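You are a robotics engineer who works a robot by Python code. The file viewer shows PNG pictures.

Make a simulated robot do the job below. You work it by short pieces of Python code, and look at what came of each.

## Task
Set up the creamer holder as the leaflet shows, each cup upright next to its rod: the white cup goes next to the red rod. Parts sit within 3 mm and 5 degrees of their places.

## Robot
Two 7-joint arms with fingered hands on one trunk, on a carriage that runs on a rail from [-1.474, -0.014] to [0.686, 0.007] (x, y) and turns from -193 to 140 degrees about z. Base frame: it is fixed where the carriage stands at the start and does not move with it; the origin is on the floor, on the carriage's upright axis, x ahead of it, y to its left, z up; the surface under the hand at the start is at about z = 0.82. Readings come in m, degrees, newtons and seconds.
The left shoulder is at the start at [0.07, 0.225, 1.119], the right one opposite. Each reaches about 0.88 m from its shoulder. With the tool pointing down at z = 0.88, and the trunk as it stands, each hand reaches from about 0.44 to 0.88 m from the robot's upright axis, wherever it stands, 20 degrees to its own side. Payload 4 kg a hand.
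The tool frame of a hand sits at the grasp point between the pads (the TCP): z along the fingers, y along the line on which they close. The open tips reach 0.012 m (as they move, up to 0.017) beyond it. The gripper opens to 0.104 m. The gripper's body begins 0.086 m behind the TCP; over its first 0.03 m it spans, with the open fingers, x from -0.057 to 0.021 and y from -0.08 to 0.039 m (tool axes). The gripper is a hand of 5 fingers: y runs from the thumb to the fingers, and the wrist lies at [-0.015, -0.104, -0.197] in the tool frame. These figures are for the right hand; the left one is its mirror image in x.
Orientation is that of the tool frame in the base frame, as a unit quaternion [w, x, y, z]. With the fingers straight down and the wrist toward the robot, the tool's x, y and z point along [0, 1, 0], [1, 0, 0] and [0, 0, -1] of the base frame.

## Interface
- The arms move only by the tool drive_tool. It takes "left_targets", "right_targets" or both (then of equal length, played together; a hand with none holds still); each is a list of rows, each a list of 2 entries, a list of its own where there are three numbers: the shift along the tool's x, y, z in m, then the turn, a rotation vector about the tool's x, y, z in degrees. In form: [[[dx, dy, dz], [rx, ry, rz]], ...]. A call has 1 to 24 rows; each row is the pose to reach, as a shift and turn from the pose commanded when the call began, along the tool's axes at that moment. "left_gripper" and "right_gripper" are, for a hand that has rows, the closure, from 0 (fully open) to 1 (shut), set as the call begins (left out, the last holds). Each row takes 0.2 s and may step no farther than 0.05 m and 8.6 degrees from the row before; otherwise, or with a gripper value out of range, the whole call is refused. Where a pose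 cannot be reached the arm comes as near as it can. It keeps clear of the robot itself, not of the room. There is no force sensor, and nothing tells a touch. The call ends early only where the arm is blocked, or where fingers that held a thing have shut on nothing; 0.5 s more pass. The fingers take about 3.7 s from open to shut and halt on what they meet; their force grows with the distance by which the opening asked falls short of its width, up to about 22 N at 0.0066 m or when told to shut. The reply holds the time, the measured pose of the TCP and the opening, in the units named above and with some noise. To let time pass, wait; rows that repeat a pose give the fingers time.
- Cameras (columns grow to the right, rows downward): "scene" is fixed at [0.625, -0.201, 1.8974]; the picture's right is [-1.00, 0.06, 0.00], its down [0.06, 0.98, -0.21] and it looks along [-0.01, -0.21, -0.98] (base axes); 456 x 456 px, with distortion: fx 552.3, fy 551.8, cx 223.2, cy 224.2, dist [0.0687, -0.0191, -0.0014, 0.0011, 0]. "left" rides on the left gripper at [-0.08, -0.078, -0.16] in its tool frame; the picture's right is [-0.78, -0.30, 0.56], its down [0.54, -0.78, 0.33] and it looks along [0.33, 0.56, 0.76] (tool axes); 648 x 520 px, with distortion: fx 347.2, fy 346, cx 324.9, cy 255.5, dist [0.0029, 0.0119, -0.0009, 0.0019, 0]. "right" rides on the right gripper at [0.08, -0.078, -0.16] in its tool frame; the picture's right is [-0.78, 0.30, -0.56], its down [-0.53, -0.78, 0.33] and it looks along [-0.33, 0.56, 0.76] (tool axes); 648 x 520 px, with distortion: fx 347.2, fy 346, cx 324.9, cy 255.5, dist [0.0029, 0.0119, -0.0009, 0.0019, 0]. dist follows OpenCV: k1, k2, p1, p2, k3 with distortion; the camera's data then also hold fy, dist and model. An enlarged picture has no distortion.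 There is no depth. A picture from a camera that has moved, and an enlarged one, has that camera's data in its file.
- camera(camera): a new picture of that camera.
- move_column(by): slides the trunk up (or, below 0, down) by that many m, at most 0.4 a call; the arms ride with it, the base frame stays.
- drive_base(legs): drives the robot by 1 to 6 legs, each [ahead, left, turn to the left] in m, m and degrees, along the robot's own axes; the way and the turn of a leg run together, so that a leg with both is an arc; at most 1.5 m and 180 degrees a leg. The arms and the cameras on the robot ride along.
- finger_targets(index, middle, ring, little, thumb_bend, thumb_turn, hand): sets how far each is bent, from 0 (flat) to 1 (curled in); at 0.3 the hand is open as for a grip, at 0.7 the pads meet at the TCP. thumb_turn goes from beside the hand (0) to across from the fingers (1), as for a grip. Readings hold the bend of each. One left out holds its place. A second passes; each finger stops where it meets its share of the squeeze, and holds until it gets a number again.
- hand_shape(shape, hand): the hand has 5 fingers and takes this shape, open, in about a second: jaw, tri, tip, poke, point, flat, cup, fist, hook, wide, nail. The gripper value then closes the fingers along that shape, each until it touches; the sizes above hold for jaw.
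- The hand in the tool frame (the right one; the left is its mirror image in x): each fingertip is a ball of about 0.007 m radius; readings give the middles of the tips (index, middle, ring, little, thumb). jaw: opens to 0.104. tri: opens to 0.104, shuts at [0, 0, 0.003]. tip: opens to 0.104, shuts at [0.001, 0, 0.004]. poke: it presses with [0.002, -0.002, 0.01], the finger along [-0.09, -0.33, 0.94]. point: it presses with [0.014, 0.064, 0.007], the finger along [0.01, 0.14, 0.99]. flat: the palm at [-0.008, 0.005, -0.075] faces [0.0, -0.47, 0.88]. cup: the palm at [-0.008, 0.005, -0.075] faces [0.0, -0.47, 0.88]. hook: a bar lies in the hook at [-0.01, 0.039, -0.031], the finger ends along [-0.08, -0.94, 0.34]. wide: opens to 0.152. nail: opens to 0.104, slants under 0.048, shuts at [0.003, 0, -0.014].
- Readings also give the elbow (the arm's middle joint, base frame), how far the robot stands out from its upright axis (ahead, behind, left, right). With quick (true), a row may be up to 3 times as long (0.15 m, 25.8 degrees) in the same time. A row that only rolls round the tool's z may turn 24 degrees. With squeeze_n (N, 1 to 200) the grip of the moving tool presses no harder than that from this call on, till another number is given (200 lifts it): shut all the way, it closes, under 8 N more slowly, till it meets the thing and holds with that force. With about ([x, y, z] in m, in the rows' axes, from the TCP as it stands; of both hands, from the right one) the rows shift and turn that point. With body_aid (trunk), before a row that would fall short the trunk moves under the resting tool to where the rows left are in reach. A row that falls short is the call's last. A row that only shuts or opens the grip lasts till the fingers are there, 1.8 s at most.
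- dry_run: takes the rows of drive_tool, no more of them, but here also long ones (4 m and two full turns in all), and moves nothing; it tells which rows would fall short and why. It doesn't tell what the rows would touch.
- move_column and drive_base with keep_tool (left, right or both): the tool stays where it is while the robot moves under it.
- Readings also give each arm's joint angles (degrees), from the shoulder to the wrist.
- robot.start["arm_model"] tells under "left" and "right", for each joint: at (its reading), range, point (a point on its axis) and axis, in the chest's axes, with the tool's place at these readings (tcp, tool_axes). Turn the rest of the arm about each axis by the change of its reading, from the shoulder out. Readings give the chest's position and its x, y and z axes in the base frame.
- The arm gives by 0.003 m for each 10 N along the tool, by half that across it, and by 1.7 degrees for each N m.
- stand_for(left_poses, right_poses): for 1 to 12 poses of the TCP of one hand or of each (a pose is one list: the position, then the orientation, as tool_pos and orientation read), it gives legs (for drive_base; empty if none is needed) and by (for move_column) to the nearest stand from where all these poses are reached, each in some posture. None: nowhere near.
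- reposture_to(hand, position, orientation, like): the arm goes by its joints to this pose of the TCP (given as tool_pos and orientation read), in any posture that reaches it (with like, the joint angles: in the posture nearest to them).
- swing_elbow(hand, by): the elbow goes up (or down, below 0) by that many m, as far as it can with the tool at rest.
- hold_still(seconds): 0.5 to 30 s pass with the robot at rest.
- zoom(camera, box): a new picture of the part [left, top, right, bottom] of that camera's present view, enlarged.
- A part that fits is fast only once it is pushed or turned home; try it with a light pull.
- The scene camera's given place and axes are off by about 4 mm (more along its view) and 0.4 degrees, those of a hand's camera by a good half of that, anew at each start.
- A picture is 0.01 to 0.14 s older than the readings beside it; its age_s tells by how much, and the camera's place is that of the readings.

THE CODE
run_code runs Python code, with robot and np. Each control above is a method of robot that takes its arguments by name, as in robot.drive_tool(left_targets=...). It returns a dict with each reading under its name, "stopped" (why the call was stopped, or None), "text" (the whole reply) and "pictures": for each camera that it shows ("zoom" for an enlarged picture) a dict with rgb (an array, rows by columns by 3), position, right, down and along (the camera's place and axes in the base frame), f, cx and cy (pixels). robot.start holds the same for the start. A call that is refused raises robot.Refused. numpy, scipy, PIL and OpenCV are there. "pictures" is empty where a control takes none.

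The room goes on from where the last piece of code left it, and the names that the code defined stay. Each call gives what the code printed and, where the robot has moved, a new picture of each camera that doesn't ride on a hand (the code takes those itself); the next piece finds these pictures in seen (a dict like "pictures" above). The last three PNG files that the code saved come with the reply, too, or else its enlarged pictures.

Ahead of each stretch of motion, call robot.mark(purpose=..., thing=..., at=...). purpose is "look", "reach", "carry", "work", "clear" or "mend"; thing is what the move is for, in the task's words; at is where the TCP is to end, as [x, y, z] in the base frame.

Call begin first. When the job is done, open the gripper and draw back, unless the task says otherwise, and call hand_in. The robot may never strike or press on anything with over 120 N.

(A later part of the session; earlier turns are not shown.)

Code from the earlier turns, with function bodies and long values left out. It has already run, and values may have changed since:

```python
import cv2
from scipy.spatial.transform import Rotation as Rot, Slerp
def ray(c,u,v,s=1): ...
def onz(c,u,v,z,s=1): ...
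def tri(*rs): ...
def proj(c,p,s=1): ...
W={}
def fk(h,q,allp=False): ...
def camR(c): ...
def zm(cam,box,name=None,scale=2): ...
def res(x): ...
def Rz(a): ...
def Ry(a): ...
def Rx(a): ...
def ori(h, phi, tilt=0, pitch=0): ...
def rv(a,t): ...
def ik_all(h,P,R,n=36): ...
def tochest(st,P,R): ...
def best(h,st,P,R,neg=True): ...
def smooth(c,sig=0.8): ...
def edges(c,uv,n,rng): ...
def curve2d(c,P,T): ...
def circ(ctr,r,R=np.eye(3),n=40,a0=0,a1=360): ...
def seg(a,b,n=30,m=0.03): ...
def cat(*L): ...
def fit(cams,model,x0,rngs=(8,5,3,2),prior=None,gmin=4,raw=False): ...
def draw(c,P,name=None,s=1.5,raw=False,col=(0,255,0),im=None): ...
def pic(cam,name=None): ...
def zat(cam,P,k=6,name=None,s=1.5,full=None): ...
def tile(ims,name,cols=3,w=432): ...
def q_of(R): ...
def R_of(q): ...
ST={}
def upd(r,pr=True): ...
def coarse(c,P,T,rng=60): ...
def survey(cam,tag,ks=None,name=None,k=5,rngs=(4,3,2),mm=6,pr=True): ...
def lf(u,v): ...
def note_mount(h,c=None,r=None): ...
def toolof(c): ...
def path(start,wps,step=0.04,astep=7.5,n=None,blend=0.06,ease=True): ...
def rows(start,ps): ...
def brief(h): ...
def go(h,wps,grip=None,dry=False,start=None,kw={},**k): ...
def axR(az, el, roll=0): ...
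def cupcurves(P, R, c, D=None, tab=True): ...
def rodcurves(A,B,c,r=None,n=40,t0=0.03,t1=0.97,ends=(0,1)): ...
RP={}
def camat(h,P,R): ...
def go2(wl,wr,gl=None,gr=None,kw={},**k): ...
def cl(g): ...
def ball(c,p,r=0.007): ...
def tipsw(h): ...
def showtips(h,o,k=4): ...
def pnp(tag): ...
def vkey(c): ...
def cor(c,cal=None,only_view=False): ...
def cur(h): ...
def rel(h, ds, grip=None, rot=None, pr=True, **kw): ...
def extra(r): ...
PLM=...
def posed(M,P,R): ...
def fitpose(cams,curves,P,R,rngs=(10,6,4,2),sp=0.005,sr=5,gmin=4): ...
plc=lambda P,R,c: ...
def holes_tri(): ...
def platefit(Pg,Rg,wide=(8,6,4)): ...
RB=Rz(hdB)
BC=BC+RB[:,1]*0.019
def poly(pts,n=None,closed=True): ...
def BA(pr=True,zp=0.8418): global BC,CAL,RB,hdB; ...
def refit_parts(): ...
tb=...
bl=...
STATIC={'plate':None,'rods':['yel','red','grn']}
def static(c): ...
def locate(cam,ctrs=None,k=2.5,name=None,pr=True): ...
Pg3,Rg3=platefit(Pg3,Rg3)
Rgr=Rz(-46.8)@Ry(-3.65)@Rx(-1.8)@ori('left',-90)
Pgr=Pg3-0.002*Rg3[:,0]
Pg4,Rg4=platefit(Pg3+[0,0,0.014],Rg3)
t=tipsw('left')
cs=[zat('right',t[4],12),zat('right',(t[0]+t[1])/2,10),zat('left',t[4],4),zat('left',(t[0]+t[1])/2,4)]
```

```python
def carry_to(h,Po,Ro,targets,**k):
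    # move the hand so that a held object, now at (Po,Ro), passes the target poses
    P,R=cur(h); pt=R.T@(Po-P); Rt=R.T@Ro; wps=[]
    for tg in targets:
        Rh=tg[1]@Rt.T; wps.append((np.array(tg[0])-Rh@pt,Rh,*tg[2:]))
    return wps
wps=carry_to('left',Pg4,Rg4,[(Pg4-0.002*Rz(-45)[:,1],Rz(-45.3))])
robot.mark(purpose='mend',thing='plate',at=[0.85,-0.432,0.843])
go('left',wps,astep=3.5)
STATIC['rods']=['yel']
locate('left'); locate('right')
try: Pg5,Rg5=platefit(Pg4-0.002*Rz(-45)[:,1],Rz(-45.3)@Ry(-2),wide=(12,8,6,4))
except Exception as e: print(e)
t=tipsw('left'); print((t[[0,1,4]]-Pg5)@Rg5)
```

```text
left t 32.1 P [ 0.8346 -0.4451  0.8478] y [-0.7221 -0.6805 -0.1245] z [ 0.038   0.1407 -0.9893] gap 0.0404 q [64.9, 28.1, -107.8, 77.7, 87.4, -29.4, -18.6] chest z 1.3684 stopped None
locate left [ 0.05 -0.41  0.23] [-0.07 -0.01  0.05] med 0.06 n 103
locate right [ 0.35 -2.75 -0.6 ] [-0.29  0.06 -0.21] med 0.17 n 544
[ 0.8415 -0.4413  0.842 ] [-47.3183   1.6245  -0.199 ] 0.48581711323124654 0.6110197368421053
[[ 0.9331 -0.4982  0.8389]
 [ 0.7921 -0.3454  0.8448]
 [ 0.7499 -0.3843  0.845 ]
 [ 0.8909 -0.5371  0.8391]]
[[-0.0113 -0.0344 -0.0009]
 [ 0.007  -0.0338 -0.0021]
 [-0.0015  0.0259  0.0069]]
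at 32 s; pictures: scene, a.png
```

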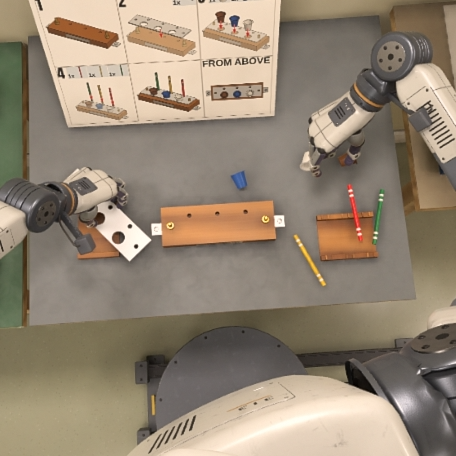

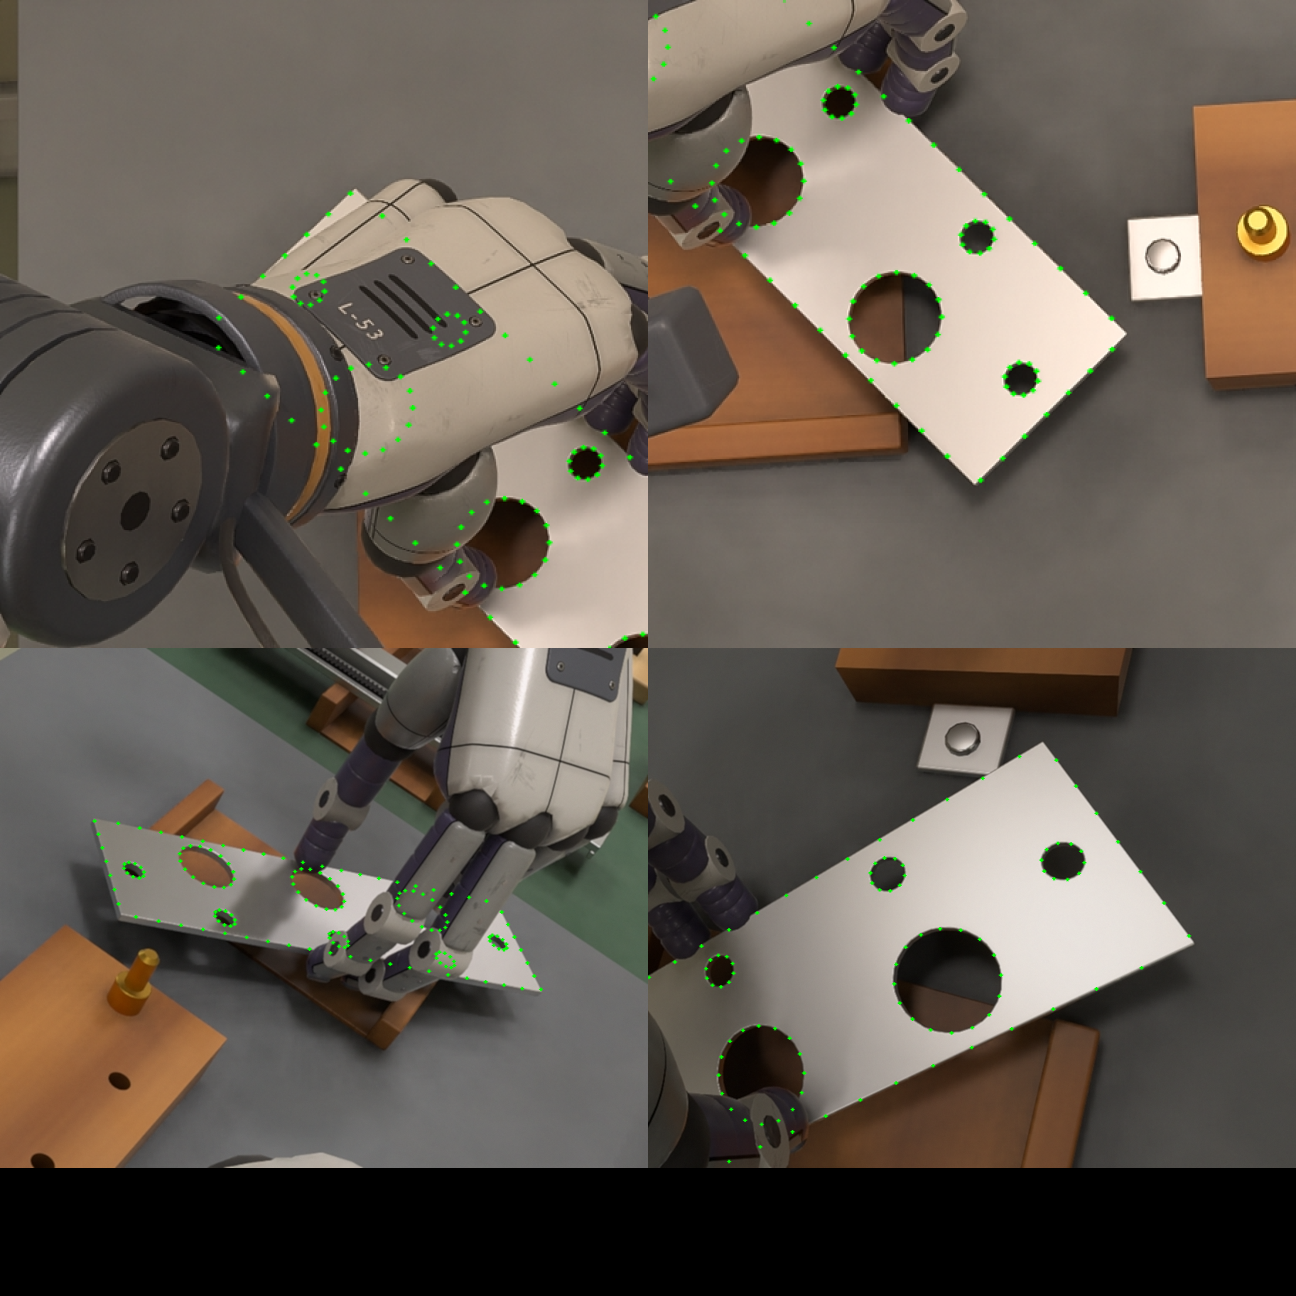

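```python
Pt=np.array([0.8545,-0.4285,0.8355]); Rt=Rz(-50)
wps=carry_to('left',Pg5,Rg5,[(Pt+[0,0,0.006],Rt,0.008),(Pt,Rt,0.003)])
go('left',wps,astep=3,ease=False)
locate('left'); locate('right'); Pg6,Rg6=platefit(Pt,Rt)
t=tipsw('left'); print((t[[0,1,4]]-Pg6)@Rg6)
```

```text
left t 33.5 P [ 0.8473 -0.4308  0.8419] y [-0.7481 -0.6508 -0.1295] z [ 0.0626  0.1251 -0.9902] gap 0.0404 q [65.3, 30.3, -109.8, 79.7, 87.5, -27.9, -21.6] chest z 1.3675 stopped None
locate left [0.44 1.21 0.57] [-0.07  0.01  0.11] med 0.1 n 91
locate right [ 0.34 -2.77 -0.55] [-0.28  0.06 -0.2 ] med 0.17 n 544
[ 0.8556 -0.427   0.8352] [-49.7751   0.2894  -0.1136] 0.47770382631854424 0.5953947368421053
[[ 0.9447 -0.4878  0.8346]
 [ 0.8104 -0.329   0.8356]
 [ 0.7665 -0.3661  0.8357]
 [ 0.9008 -0.5249  0.8347]]
[[-0.0112 -0.0342 -0.0009]
 [ 0.0063 -0.0335 -0.0014]
 [-0.0013  0.0261  0.0072]]
at 34 s; pictures: scene, a.png
```

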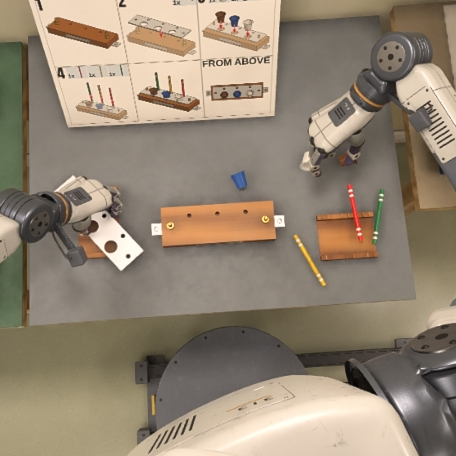

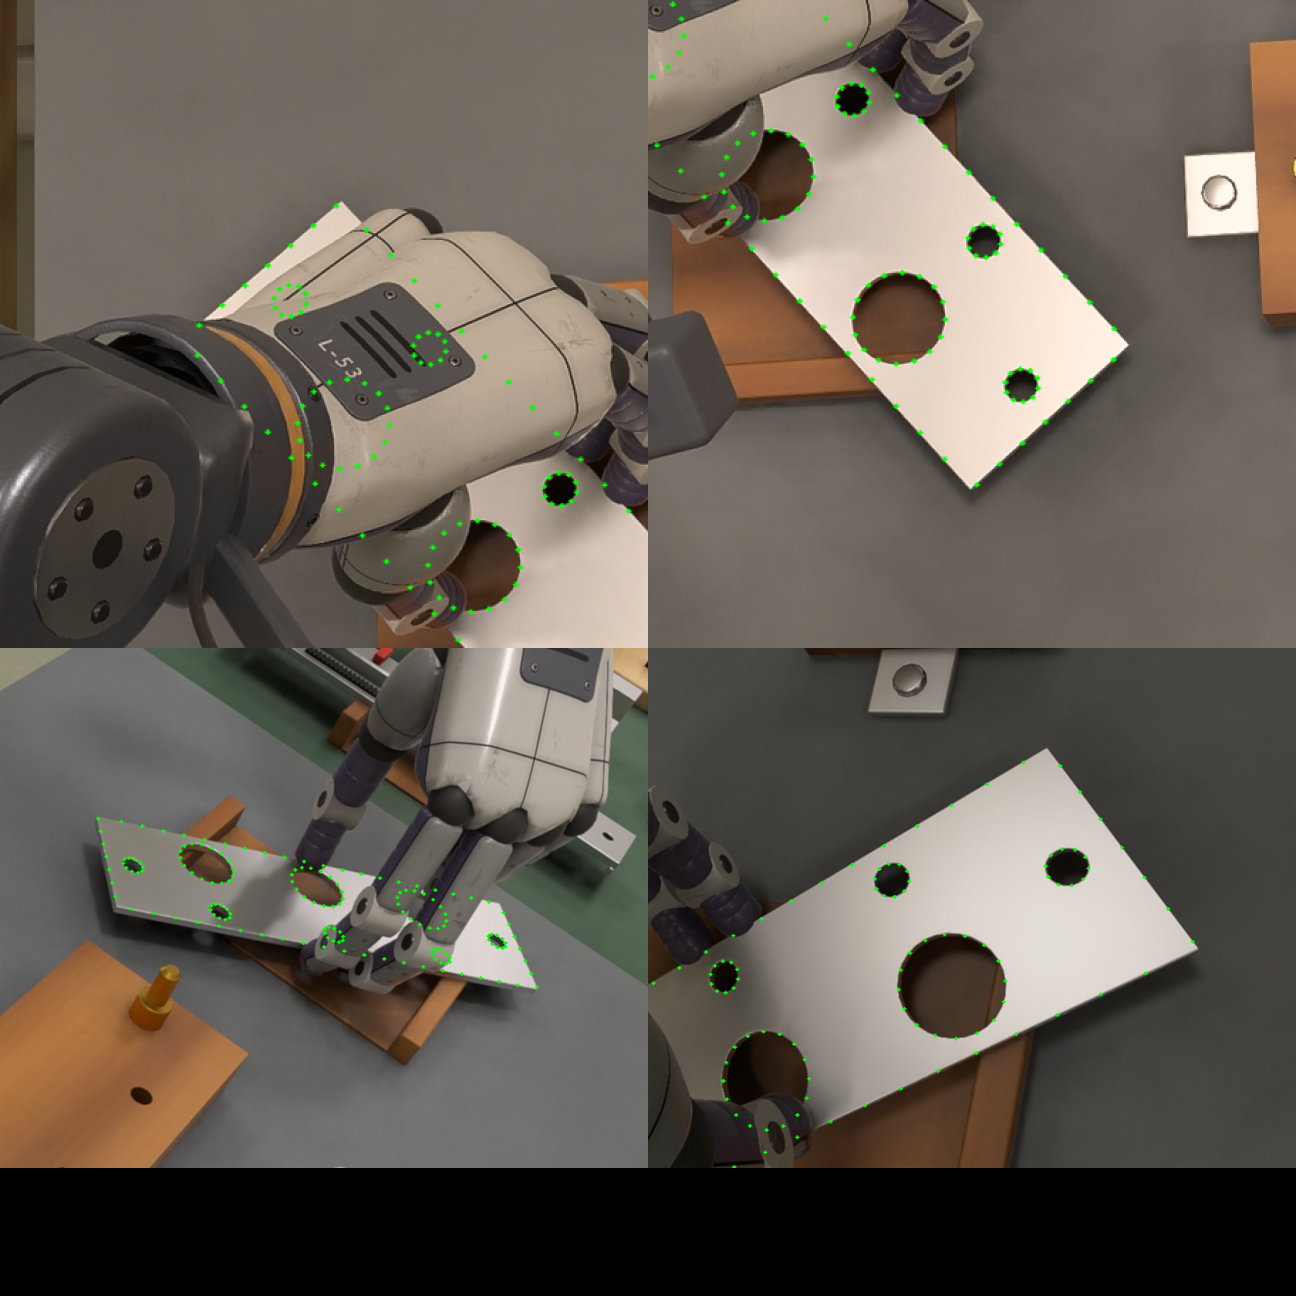

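```python
Rgr=Rz(-49.8)@Rx(-0.8)@ori('left',-90); Pgr=Pg6-0.0005*Rz(-49.8)[:,1]; Pgr[2]=0.8365
robot.mark(purpose='mend',thing='plate',at=[float(v) for v in Pgr])
s=cur('left'); mid=(np.array([*(Pgr[:2]*0.7+s[0][:2]*0.3),s[0][2]]),s[1])
ps=path(s,[mid],n=3,ease=False)+path(mid,[(Pgr,Rgr)],n=3,ease=False)
r=upd(robot.drive_tool(left_targets=rows(s,ps),left_gripper=cl(0.066)),False); extra(r); brief('left')
locate('left'); locate('right'); Pg7,Rg7=platefit(Pg6,Rg6)
t=tipsw('left'); print((t[[0,1,4]]-Pg7)@Rg7)
```

```text
left t 35.1 P [ 0.8536 -0.4278  0.8372] y [-0.7665 -0.6421  0.0116] z [-0.0067 -0.0101 -0.9999] gap 0.0699 q [60.8, 35.0, -106.6, 81.7, 90.2, -19.7, -32.3] chest z 1.3675 stopped None
locate left [0.76 0.67 0.67] [-0.06  0.01  0.06] med 0.08 n 94
locate right [ 0.38 -2.73 -0.55] [-0.28  0.06 -0.2 ] med 0.17 n 544
[ 0.8578 -0.4259  0.8346] [-49.347    0.0195  -0.2225] 0.517550648875361 0.6192434210526315
[[ 0.9473 -0.4861  0.8345]
 [ 0.8118 -0.3283  0.8345]
 [ 0.7683 -0.3657  0.8348]
 [ 0.9038 -0.5235  0.8347]]
[[-0.0106 -0.0436 -0.0026]
 [ 0.0075 -0.0438 -0.0023]
 [-0.0007  0.0375 -0.0019]]
at 35 s; pictures: scene, a.png
```

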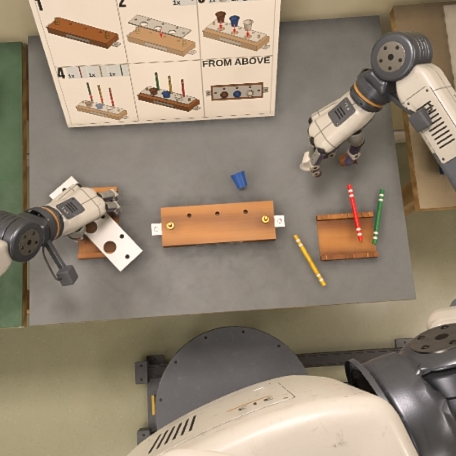

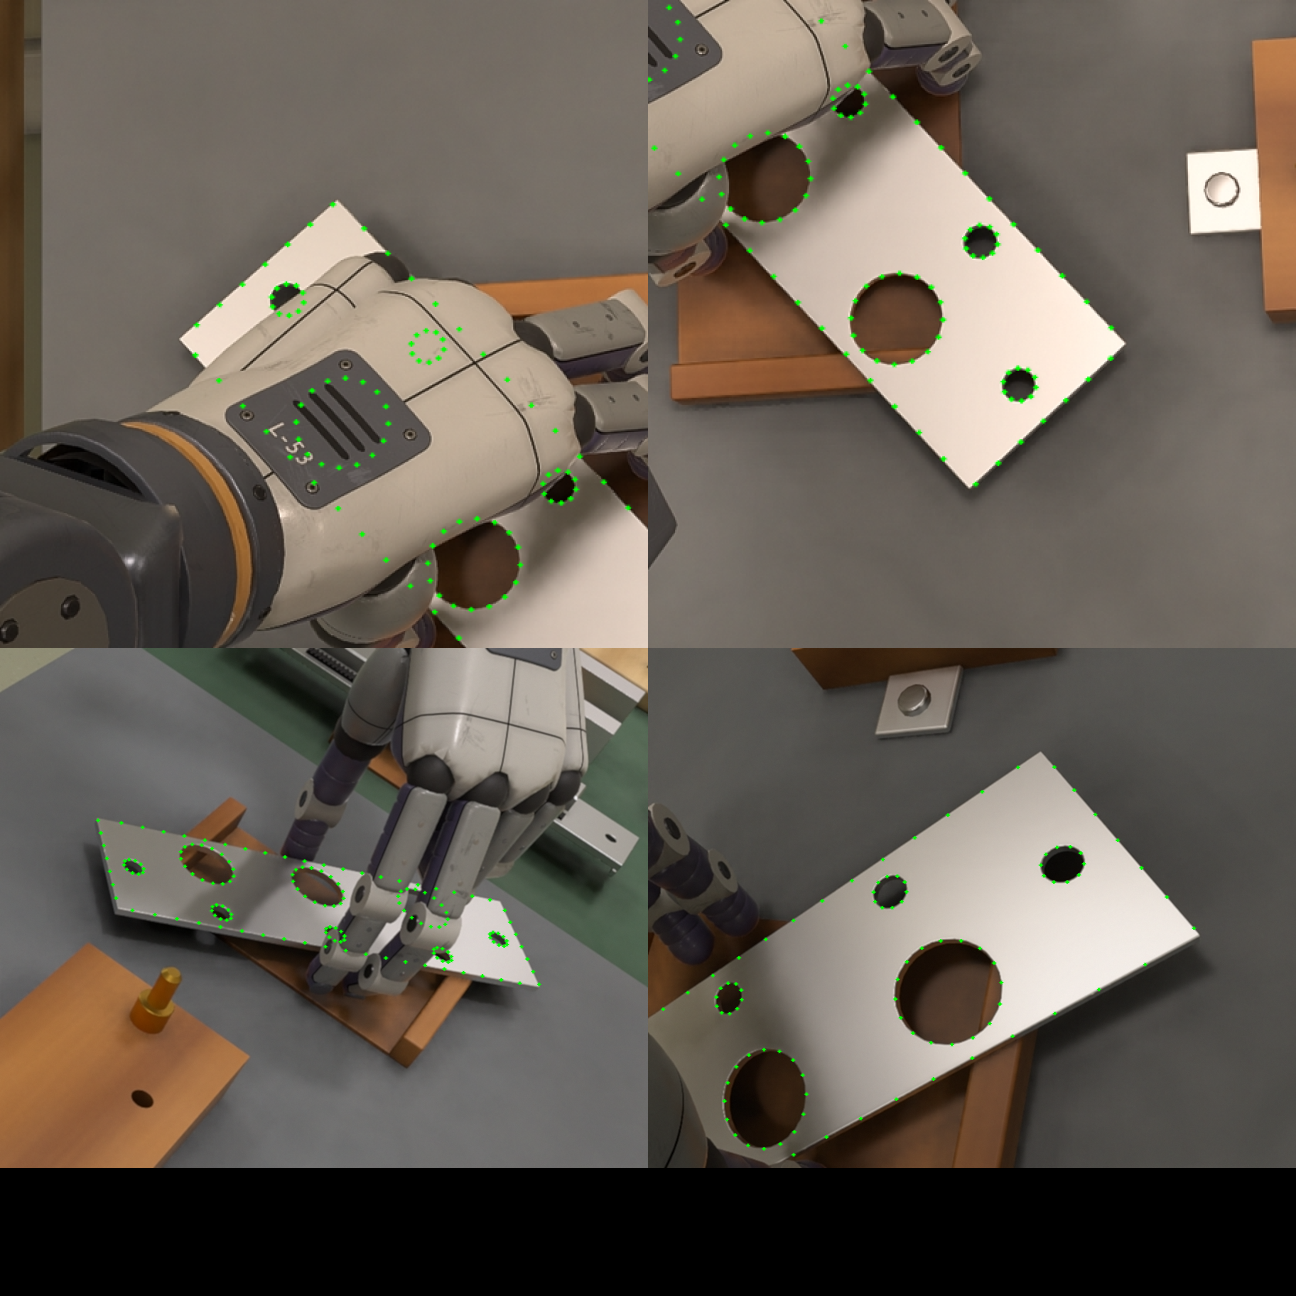

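```python
d=0.0028*Rg7[:,1]+[0,0,0.0005]
rel('left',[d*0.6,d],grip=1,squeeze_n=9)
robot.mark(purpose='carry',thing='plate',at=[float(BC[0]),float(BC[1]),0.855])
rel('left',[[0,0,z] for z in (0.004,0.012,0.02)])
locate('left'); locate('right'); Pg8,Rg8=platefit(Pg7+[0,0,.02],Rg7)
t=tipsw('left'); print((t[[0,1,4]]-Pg8)@Rg8)
```

```text
left t 36.0 P [ 0.8569 -0.4265  0.8371] y [-0.7646 -0.6444  0.0139] z [-0.0096 -0.0102 -0.9999] gap 0.0575 q [60.8, 35.5, -106.4, 82.1, 90.4, -19.7, -32.5] chest z 1.3675 stopped None
tips [[-0.0095, 0.0311, 0.0035], [0.0092, 0.0323, 0.0034], [-0.0002, -0.0383, 0.0026]]
left t 37.1 P [ 0.8561 -0.4252  0.8572] y [-0.7656 -0.6432  0.0132] z [-0.008  -0.0111 -0.9999] gap 0.0523 q [63.0, 37.1, -106.7, 85.6, 87.6, -20.9, -28.3] chest z 1.3675 stopped None
tips [[-0.009, 0.0309, 0.0038], [0.0078, 0.0311, 0.0044], [-0.0003, -0.0381, 0.0032]]
locate left [-0.15  0.26  0.87] [-0.02 -0.03 -0.06] med 0.07 n 126
locate right [ 0.33 -2.68 -0.6 ] [-0.27  0.06 -0.2 ] med 0.17 n 544
[ 0.8597 -0.4242  0.8543] [-49.2199   1.4478  -0.4807] 0.552093562190302 0.6266447368421053
[[ 0.9493 -0.4842  0.8515]
 [ 0.8135 -0.3267  0.8567]
 [ 0.77   -0.3642  0.8572]
 [ 0.9058 -0.5217  0.852 ]]
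[[-0.0103 -0.0344 -0.0017]
 [ 0.0066 -0.0348 -0.0019]
 [-0.0007  0.0345 -0.0012]]
at 37 s; pictures: scene, a.png
```

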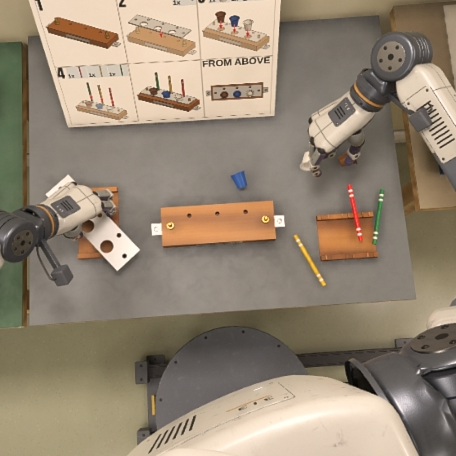

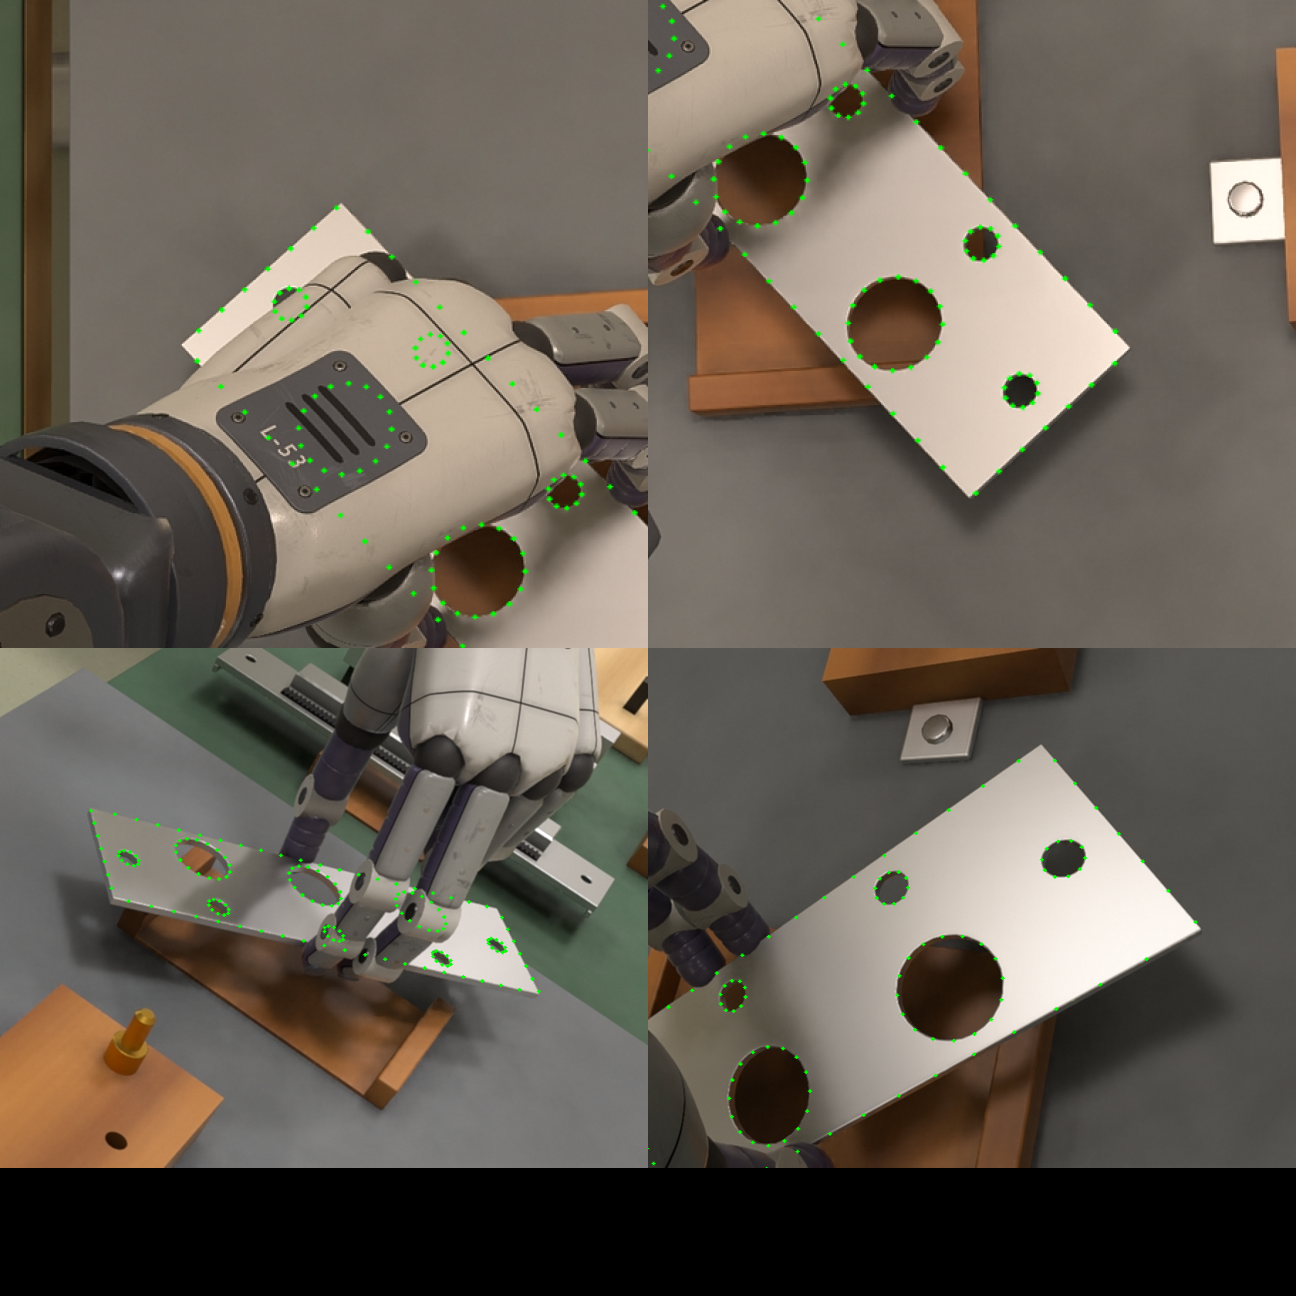

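```python
def Bp(x=0,y=0,z=0): return BC+RB@[x,y,z]
wps=carry_to('left',Pg8,Rg8,[([0.84,-0.422,0.885],Rz(-42),0.02),(Bp(0.01,0,0.045),RB,0.03),(Bp(0,0,0.029),RB,0.008)])
go('left',wps,astep=6)
def platefit(Pg,Rg,wide=(8,6,4)):
    e1,e2=Pg+Rg[:,0]*.08,Pg-Rg[:,0]*.07
    lo=[zat('scene',Pg,2.5),zat('right',Pg,1.5),zat('left',e2,1.2)]
    cs=[zat('scene',e1,6),zat('scene',e2,6),zat('right',Pg,2.8),zat('left',e2,2)]
    Pg,Rg,e,fr=fitpose(lo,plc,Pg,Rg,wide); Pg,Rg,e,fr=fitpose(cs,plc,Pg,Rg,(6,4,3,2))
    print('rel',(Pg-BC)@RB*1000,Rot.from_matrix(RB.T@Rg).as_euler('ZYX',degrees=True),e,fr); print((np.array([[.092,0,0],[-.092,0,0]])@Rg.T+Pg-BC)@RB*1000)
    tile([draw(c,plc(Pg,Rg,c)[0][::3],s=1) for c in cs],'a.png',2,648); return Pg,Rg
def static(c):
    v=(c['position']-BC)@RB; L=[bl[0]]+([tb[0]] if v[0]>.05 else [])+([tb[1]] if v[0]<-.05 else [])
    if STATIC['plate'] is None: L+=bl[1:]
    L=[posed(cat(*L),BC,RB)]
    if isinstance(STATIC['plate'],tuple): L.append(posed(PLM,*STATIC['plate']))
    for k in STATIC['rods']: L.append(rodcurves(*RP[k],c,0.0039,n=14))
    return cat(*L)
STATIC['plate']='moving'
locate('left',name='b.png'); locate('right'); Pg9,Rg9=platefit(Bp(0,0,.029),RB)
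```

```text
left t 40.2 P [ 0.6196 -0.4154  0.8734] y [-0.0015 -1.      0.0055] z [ 0.0303 -0.0055 -0.9995] gap 0.052 q [35.2, 5.5, -86.2, 92.0, 0.3, -75.5, 68.7] chest z 1.3681 stopped None
locate left [-0.56  0.81  0.91] [-0.02  0.05 -0.  ] med 0.08 n 94
locate right [-6.66 -1.03  0.11] [ 0.02  1.21 -0.29] med 0.47 n 385
rel [ 1.9684 -0.9598 29.2923] [0.3809 1.1263 0.0105] 0.4249250318499006 0.5575657894736842
[[ 93.9486  -0.3483  27.4839]
 [-90.0118  -1.5712  31.1008]]
at 40 s; pictures: scene, b.png, a.png
```

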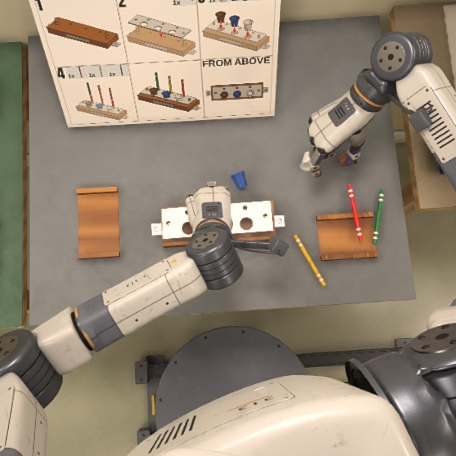

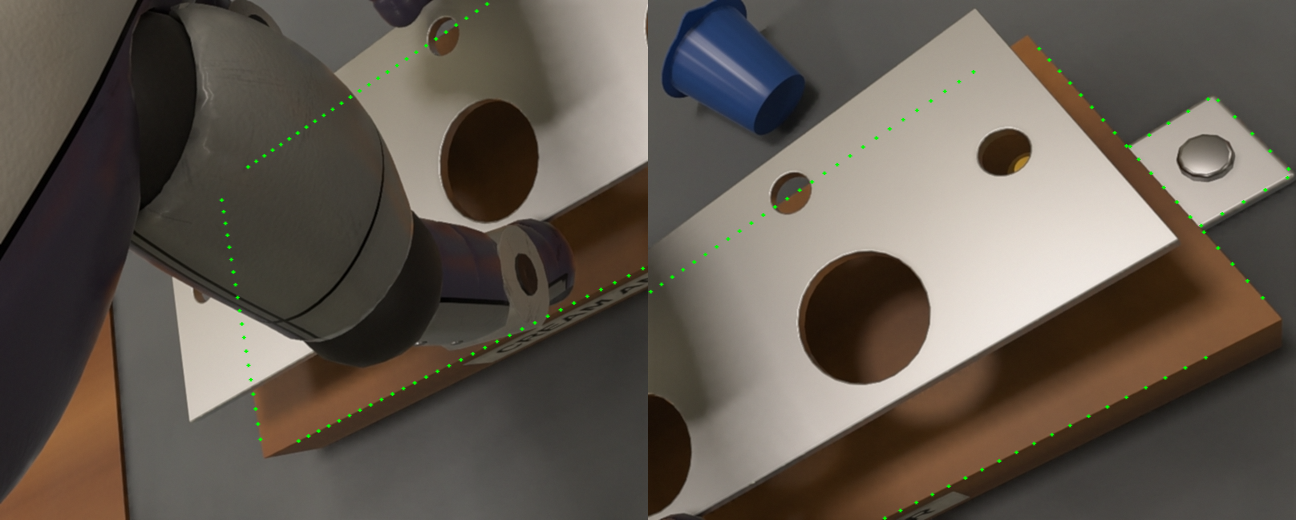

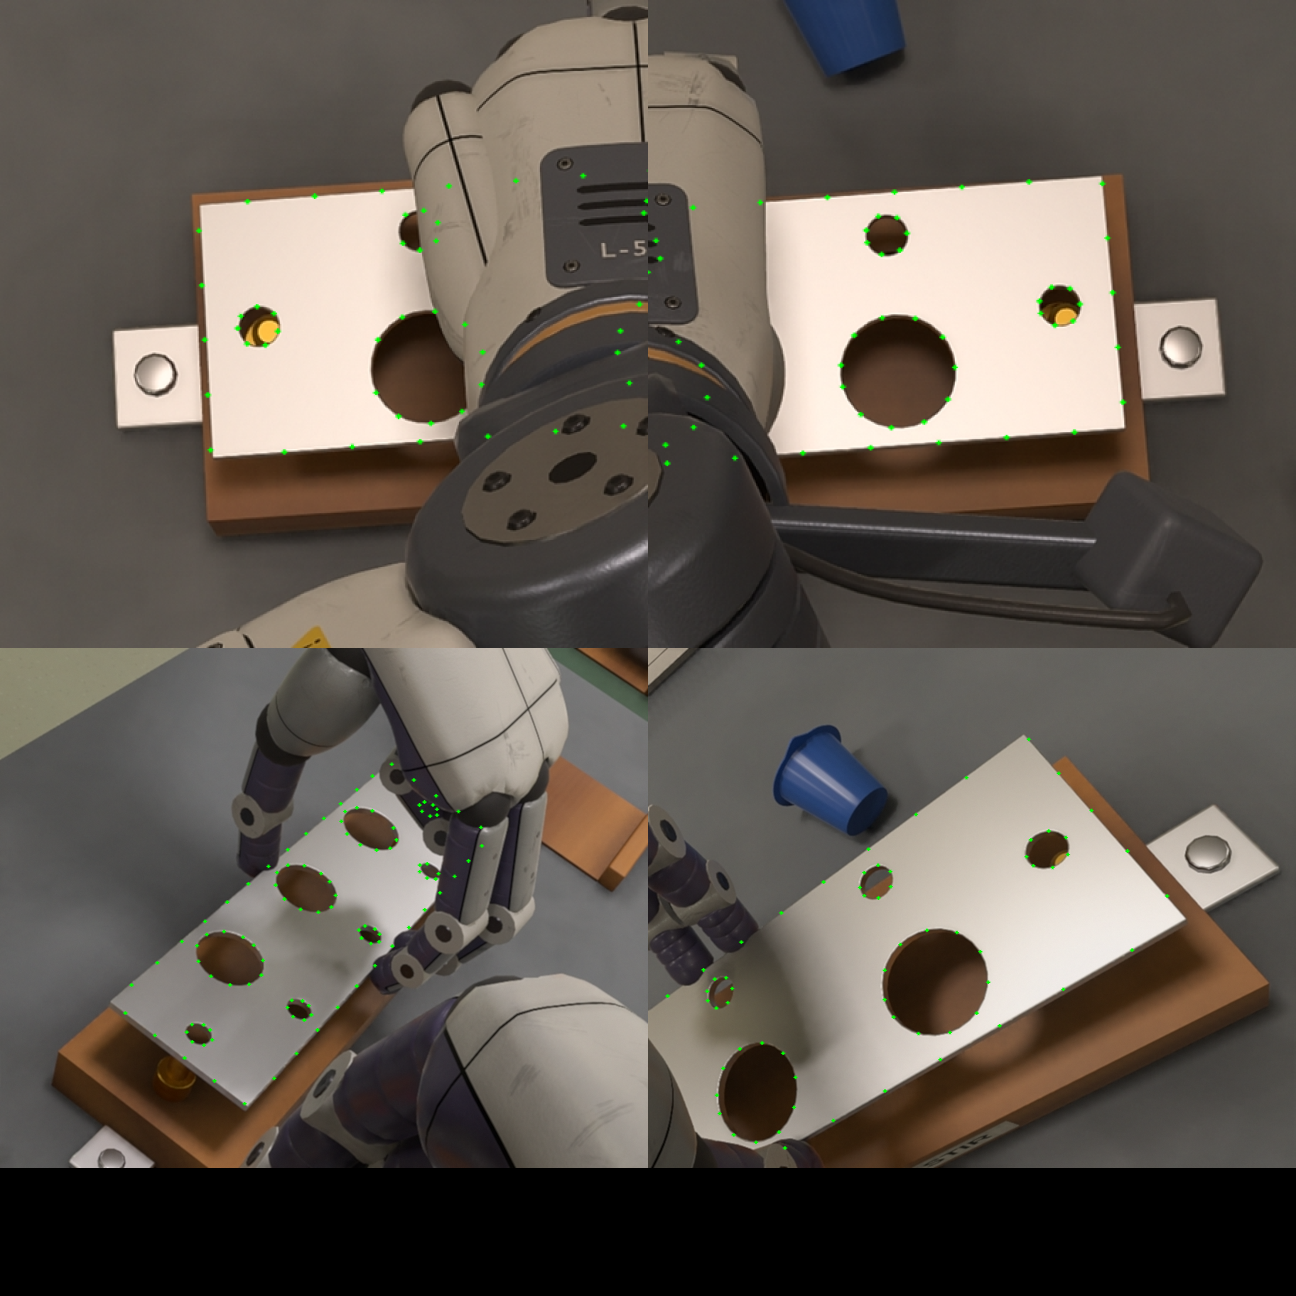

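```python
def platefit(Pg,Rg,wide=(8,6,4)):
    e1,e2=Pg+Rg[:,0]*.08,Pg-Rg[:,0]*.07
    lo=[zat('scene',Pg,2.5),zat('left',e2,1.2)]
    cs=[zat('scene',e1,6),zat('scene',e2,6),zat('left',e2,2)]
    Pg,Rg,e,fr=fitpose(lo,plc,Pg,Rg,wide); Pg,Rg,e,fr=fitpose(cs,plc,Pg,Rg,(6,4,3,2))
    print('rel',(Pg-BC)@RB*1000,Rot.from_matrix(RB.T@Rg).as_euler('ZYX',degrees=True),e,fr); print((np.array([[.092,0,0],[-.092,0,0]])@Rg.T+Pg-BC)@RB*1000)
    tile([draw(c,plc(Pg,Rg,c)[0][::3],s=1) for c in cs]+[zat('right',Pg,2.8)['rgb']],'a.png',2,648); return Pg,Rg
Pg9,Rg9=platefit(Pg9,Rg9)
wps=carry_to('left',Pg9,Rg9,[(Bp(0,0,0.028),RB,0.002),(Bp(0,0,0.023),RB,0.003)])
go('left',wps,ease=False)
locate('left'); Pg9,Rg9=platefit(Bp(0,0,.023),RB)
```

```text
rel [ 1.9312 -0.9998 28.8266] [0.2013 1.9149 0.1414] 0.2309886266937583 0.4407894736842105
[[ 93.8793  -0.6768  25.7524]
 [-90.0168  -1.3229  31.9008]]
left t 41.3 P [ 0.6181 -0.4137  0.8672] y [-0.0035 -1.      0.009 ] z [ 0.0596 -0.0092 -0.9982] gap 0.0519 q [34.9, 4.4, -87.1, 90.6, -0.9, -76.4, 68.7] chest z 1.3681 stopped None
locate left [-0.12 -0.21  0.1 ] [-0.03  0.04 -0.06] med 0.08 n 88
rel [-0.2943  0.4715 23.1842] [-0.0273 -0.0798 -0.1135] 0.24374424835202846 0.46600877192982454
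[[ 91.7056   0.4276  23.3124]
 [-92.2942   0.5154  23.056 ]]
at 41 s; pictures: scene, a.png
```

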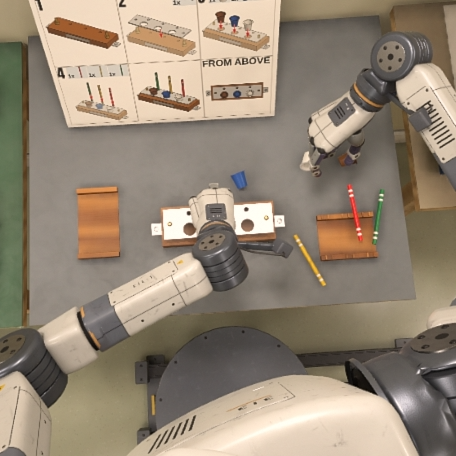

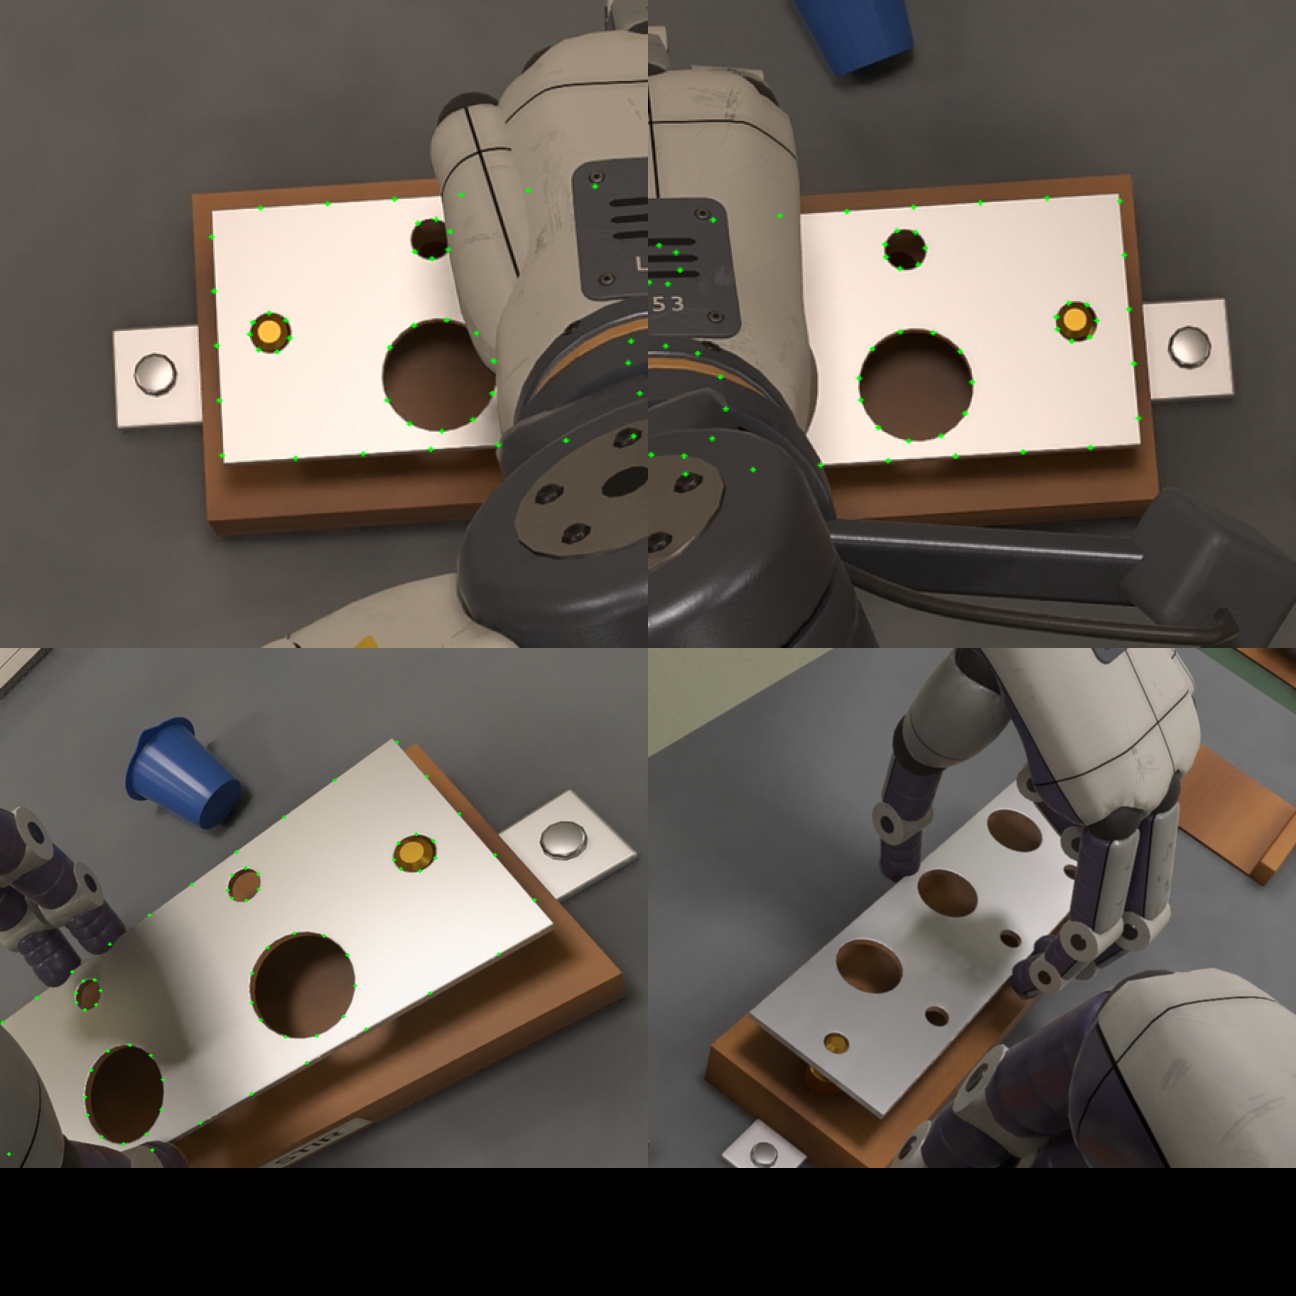

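```python
d=RB@[0.0003,-0.0004,0]
rel('left',[d+[0,0,-z] for z in (0.003,0.007,0.010,0.0122)])
locate('left'); Pg9,Rg9=platefit(Bp(0,0,.011),RB)
```

```text
left t 42.6 P [ 0.6187 -0.4131  0.8571] y [-0.0017 -1.      0.0097] z [ 0.061  -0.0098 -0.9981] gap 0.0519 q [34.1, 4.1, -87.3, 88.5, -1.8, -74.6, 69.1] chest z 1.3681 stopped None
tips [[-0.009, 0.0309, 0.0038], [0.0082, 0.0308, 0.0036], [-0.0003, -0.0381, 0.0032]]
locate left [-0.26 -0.77 -0.66] [ 0.03  0.05 -0.02] med 0.12 n 107
rel [-0.1063  0.9193 14.7181] [-0.1227  0.1878 -0.0163] 0.3603705613497394 0.46600877192982454
[[ 91.893    0.7223  14.4165]
 [-92.1056   1.1163  15.0196]]
at 43 s; pictures: scene, a.png
```

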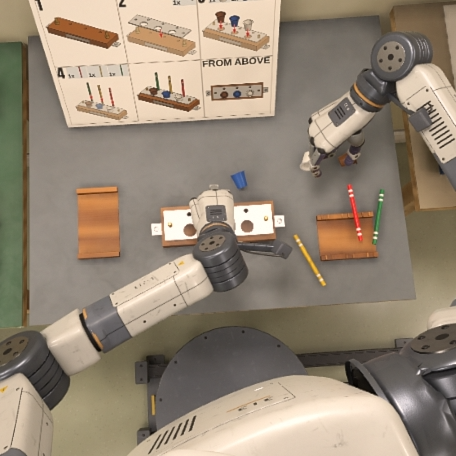

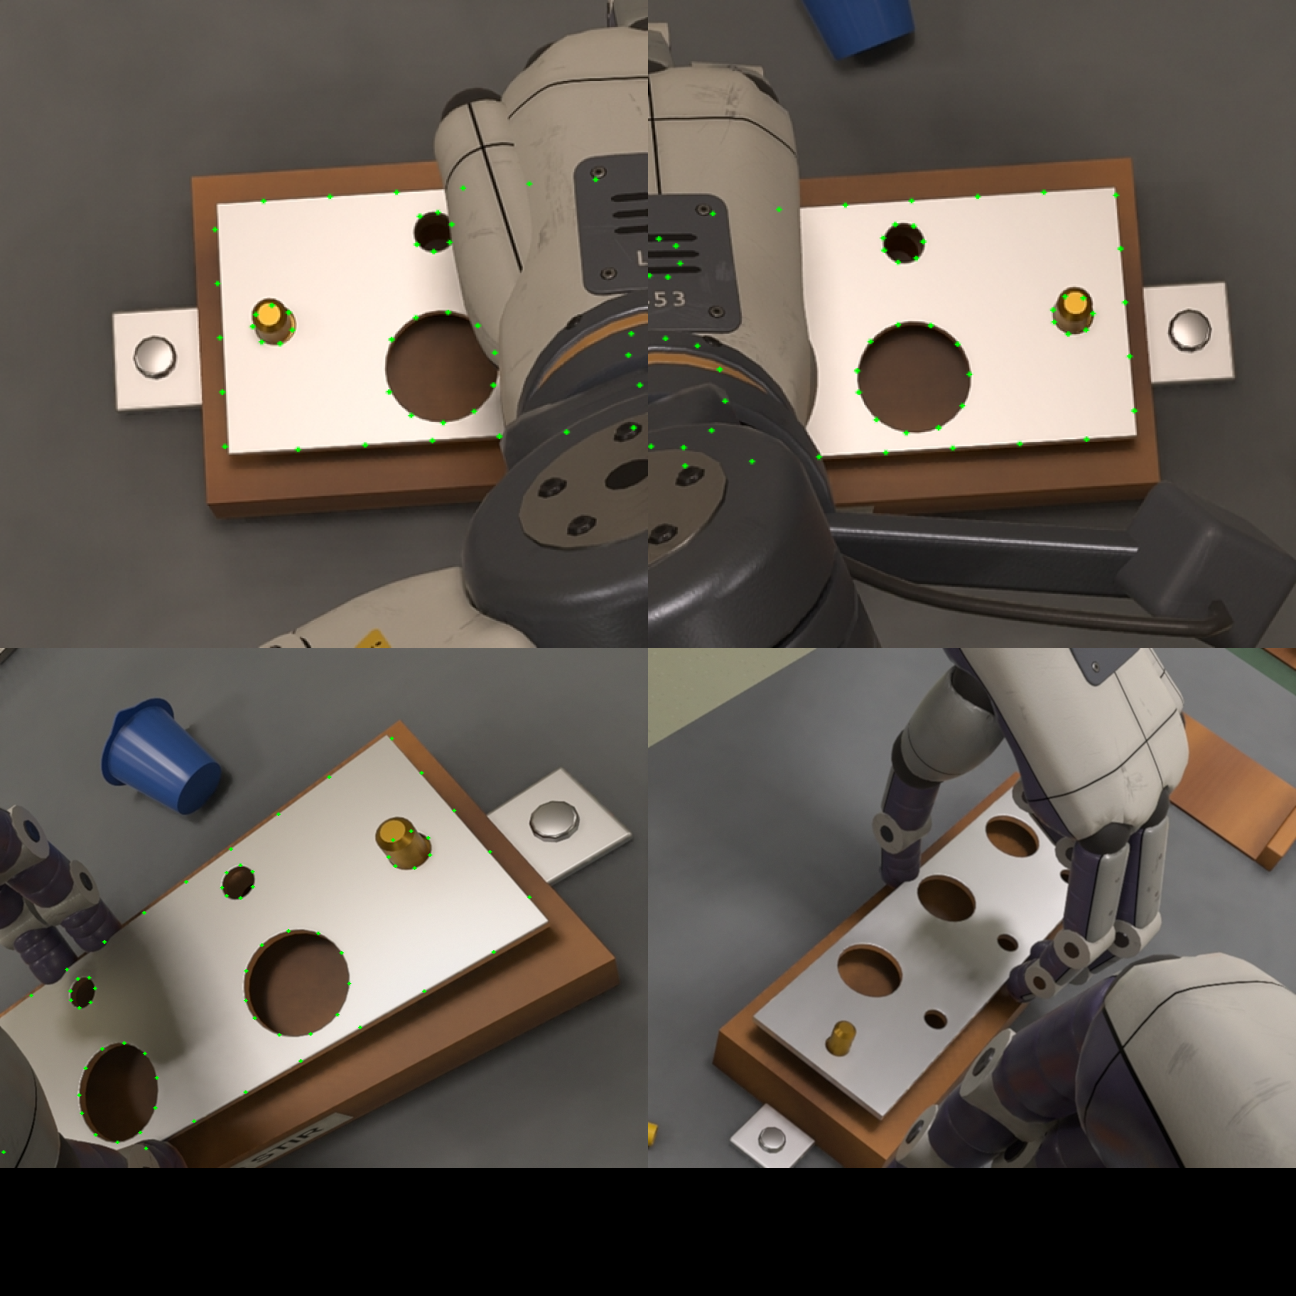

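```python
pts=np.array([Bp(.11,.038),Bp(.11,-.038),Bp(-.11,.038),Bp(-.11,-.038),Bp(.055,-.019,.125),Bp(-.055,-.019,.125),Bp(0,0,.011),W['blue'],W['white'],W['brown'],W['yel_b'],W['grn_b']])
base_im=pic('left')['rgb']; ims=[]
cands=[([.85,-.41,.90],ori('left',-140,0,-15)),([.85,-.41,.90],ori('left',-150,-15,-10)),([.85,-.43,.90],ori('left',-135,-20,-20)),([.84,-.45,.90],ori('left',-150,0,-20))]
for P,R in cands:
    c=camat('left',P,R); print(c['position'],R[:,2],best('left',(0.596,-69.6,1.368),P,R)[:2]); im=base_im.copy()
    for i,(u,v) in enumerate(proj(c,pts)): cv2.circle(im,(int(u),int(v)),5,(255,0,0),2); cv2.putText(im,str(i),(int(u)+6,int(v)),0,.5,(0,255,0))
    ims.append(im)
tile(ims,'a.png',2,648)
```

```text
[ 0.8881 -0.2722  1.0348] [-0.1983 -0.1664 -0.9659] (np.float64(50.29808116370084), array([ 12.5083,  28.6809, -29.3691,  93.7019,  71.6941, -55.4155, -55.8981]))
[ 0.921  -0.3218  1.0606] [-0.2778  0.1339 -0.9513] (np.float64(59.53483713610653), array([ 40.9087,  36.5348, -65.1064,  78.1518, 103.7792, -55.1527, -58.479 ]))
[ 0.9174 -0.3148  1.0443] [-0.4691 -0.0146 -0.883 ] (np.float64(57.09187801797799), array([ 29.3088,  36.3348, -52.4193,  78.8769, 106.9081, -45.3035, -55.6259]))
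[ 0.9113 -0.3152  1.024 ] [-0.2962 -0.171  -0.9397] (np.float64(56.43933028073772), array([ 31.8456,  33.4393, -53.3935,  78.9934, 100.9281, -47.4222, -73.7244]))
at 43 s; pictures: a.png
```

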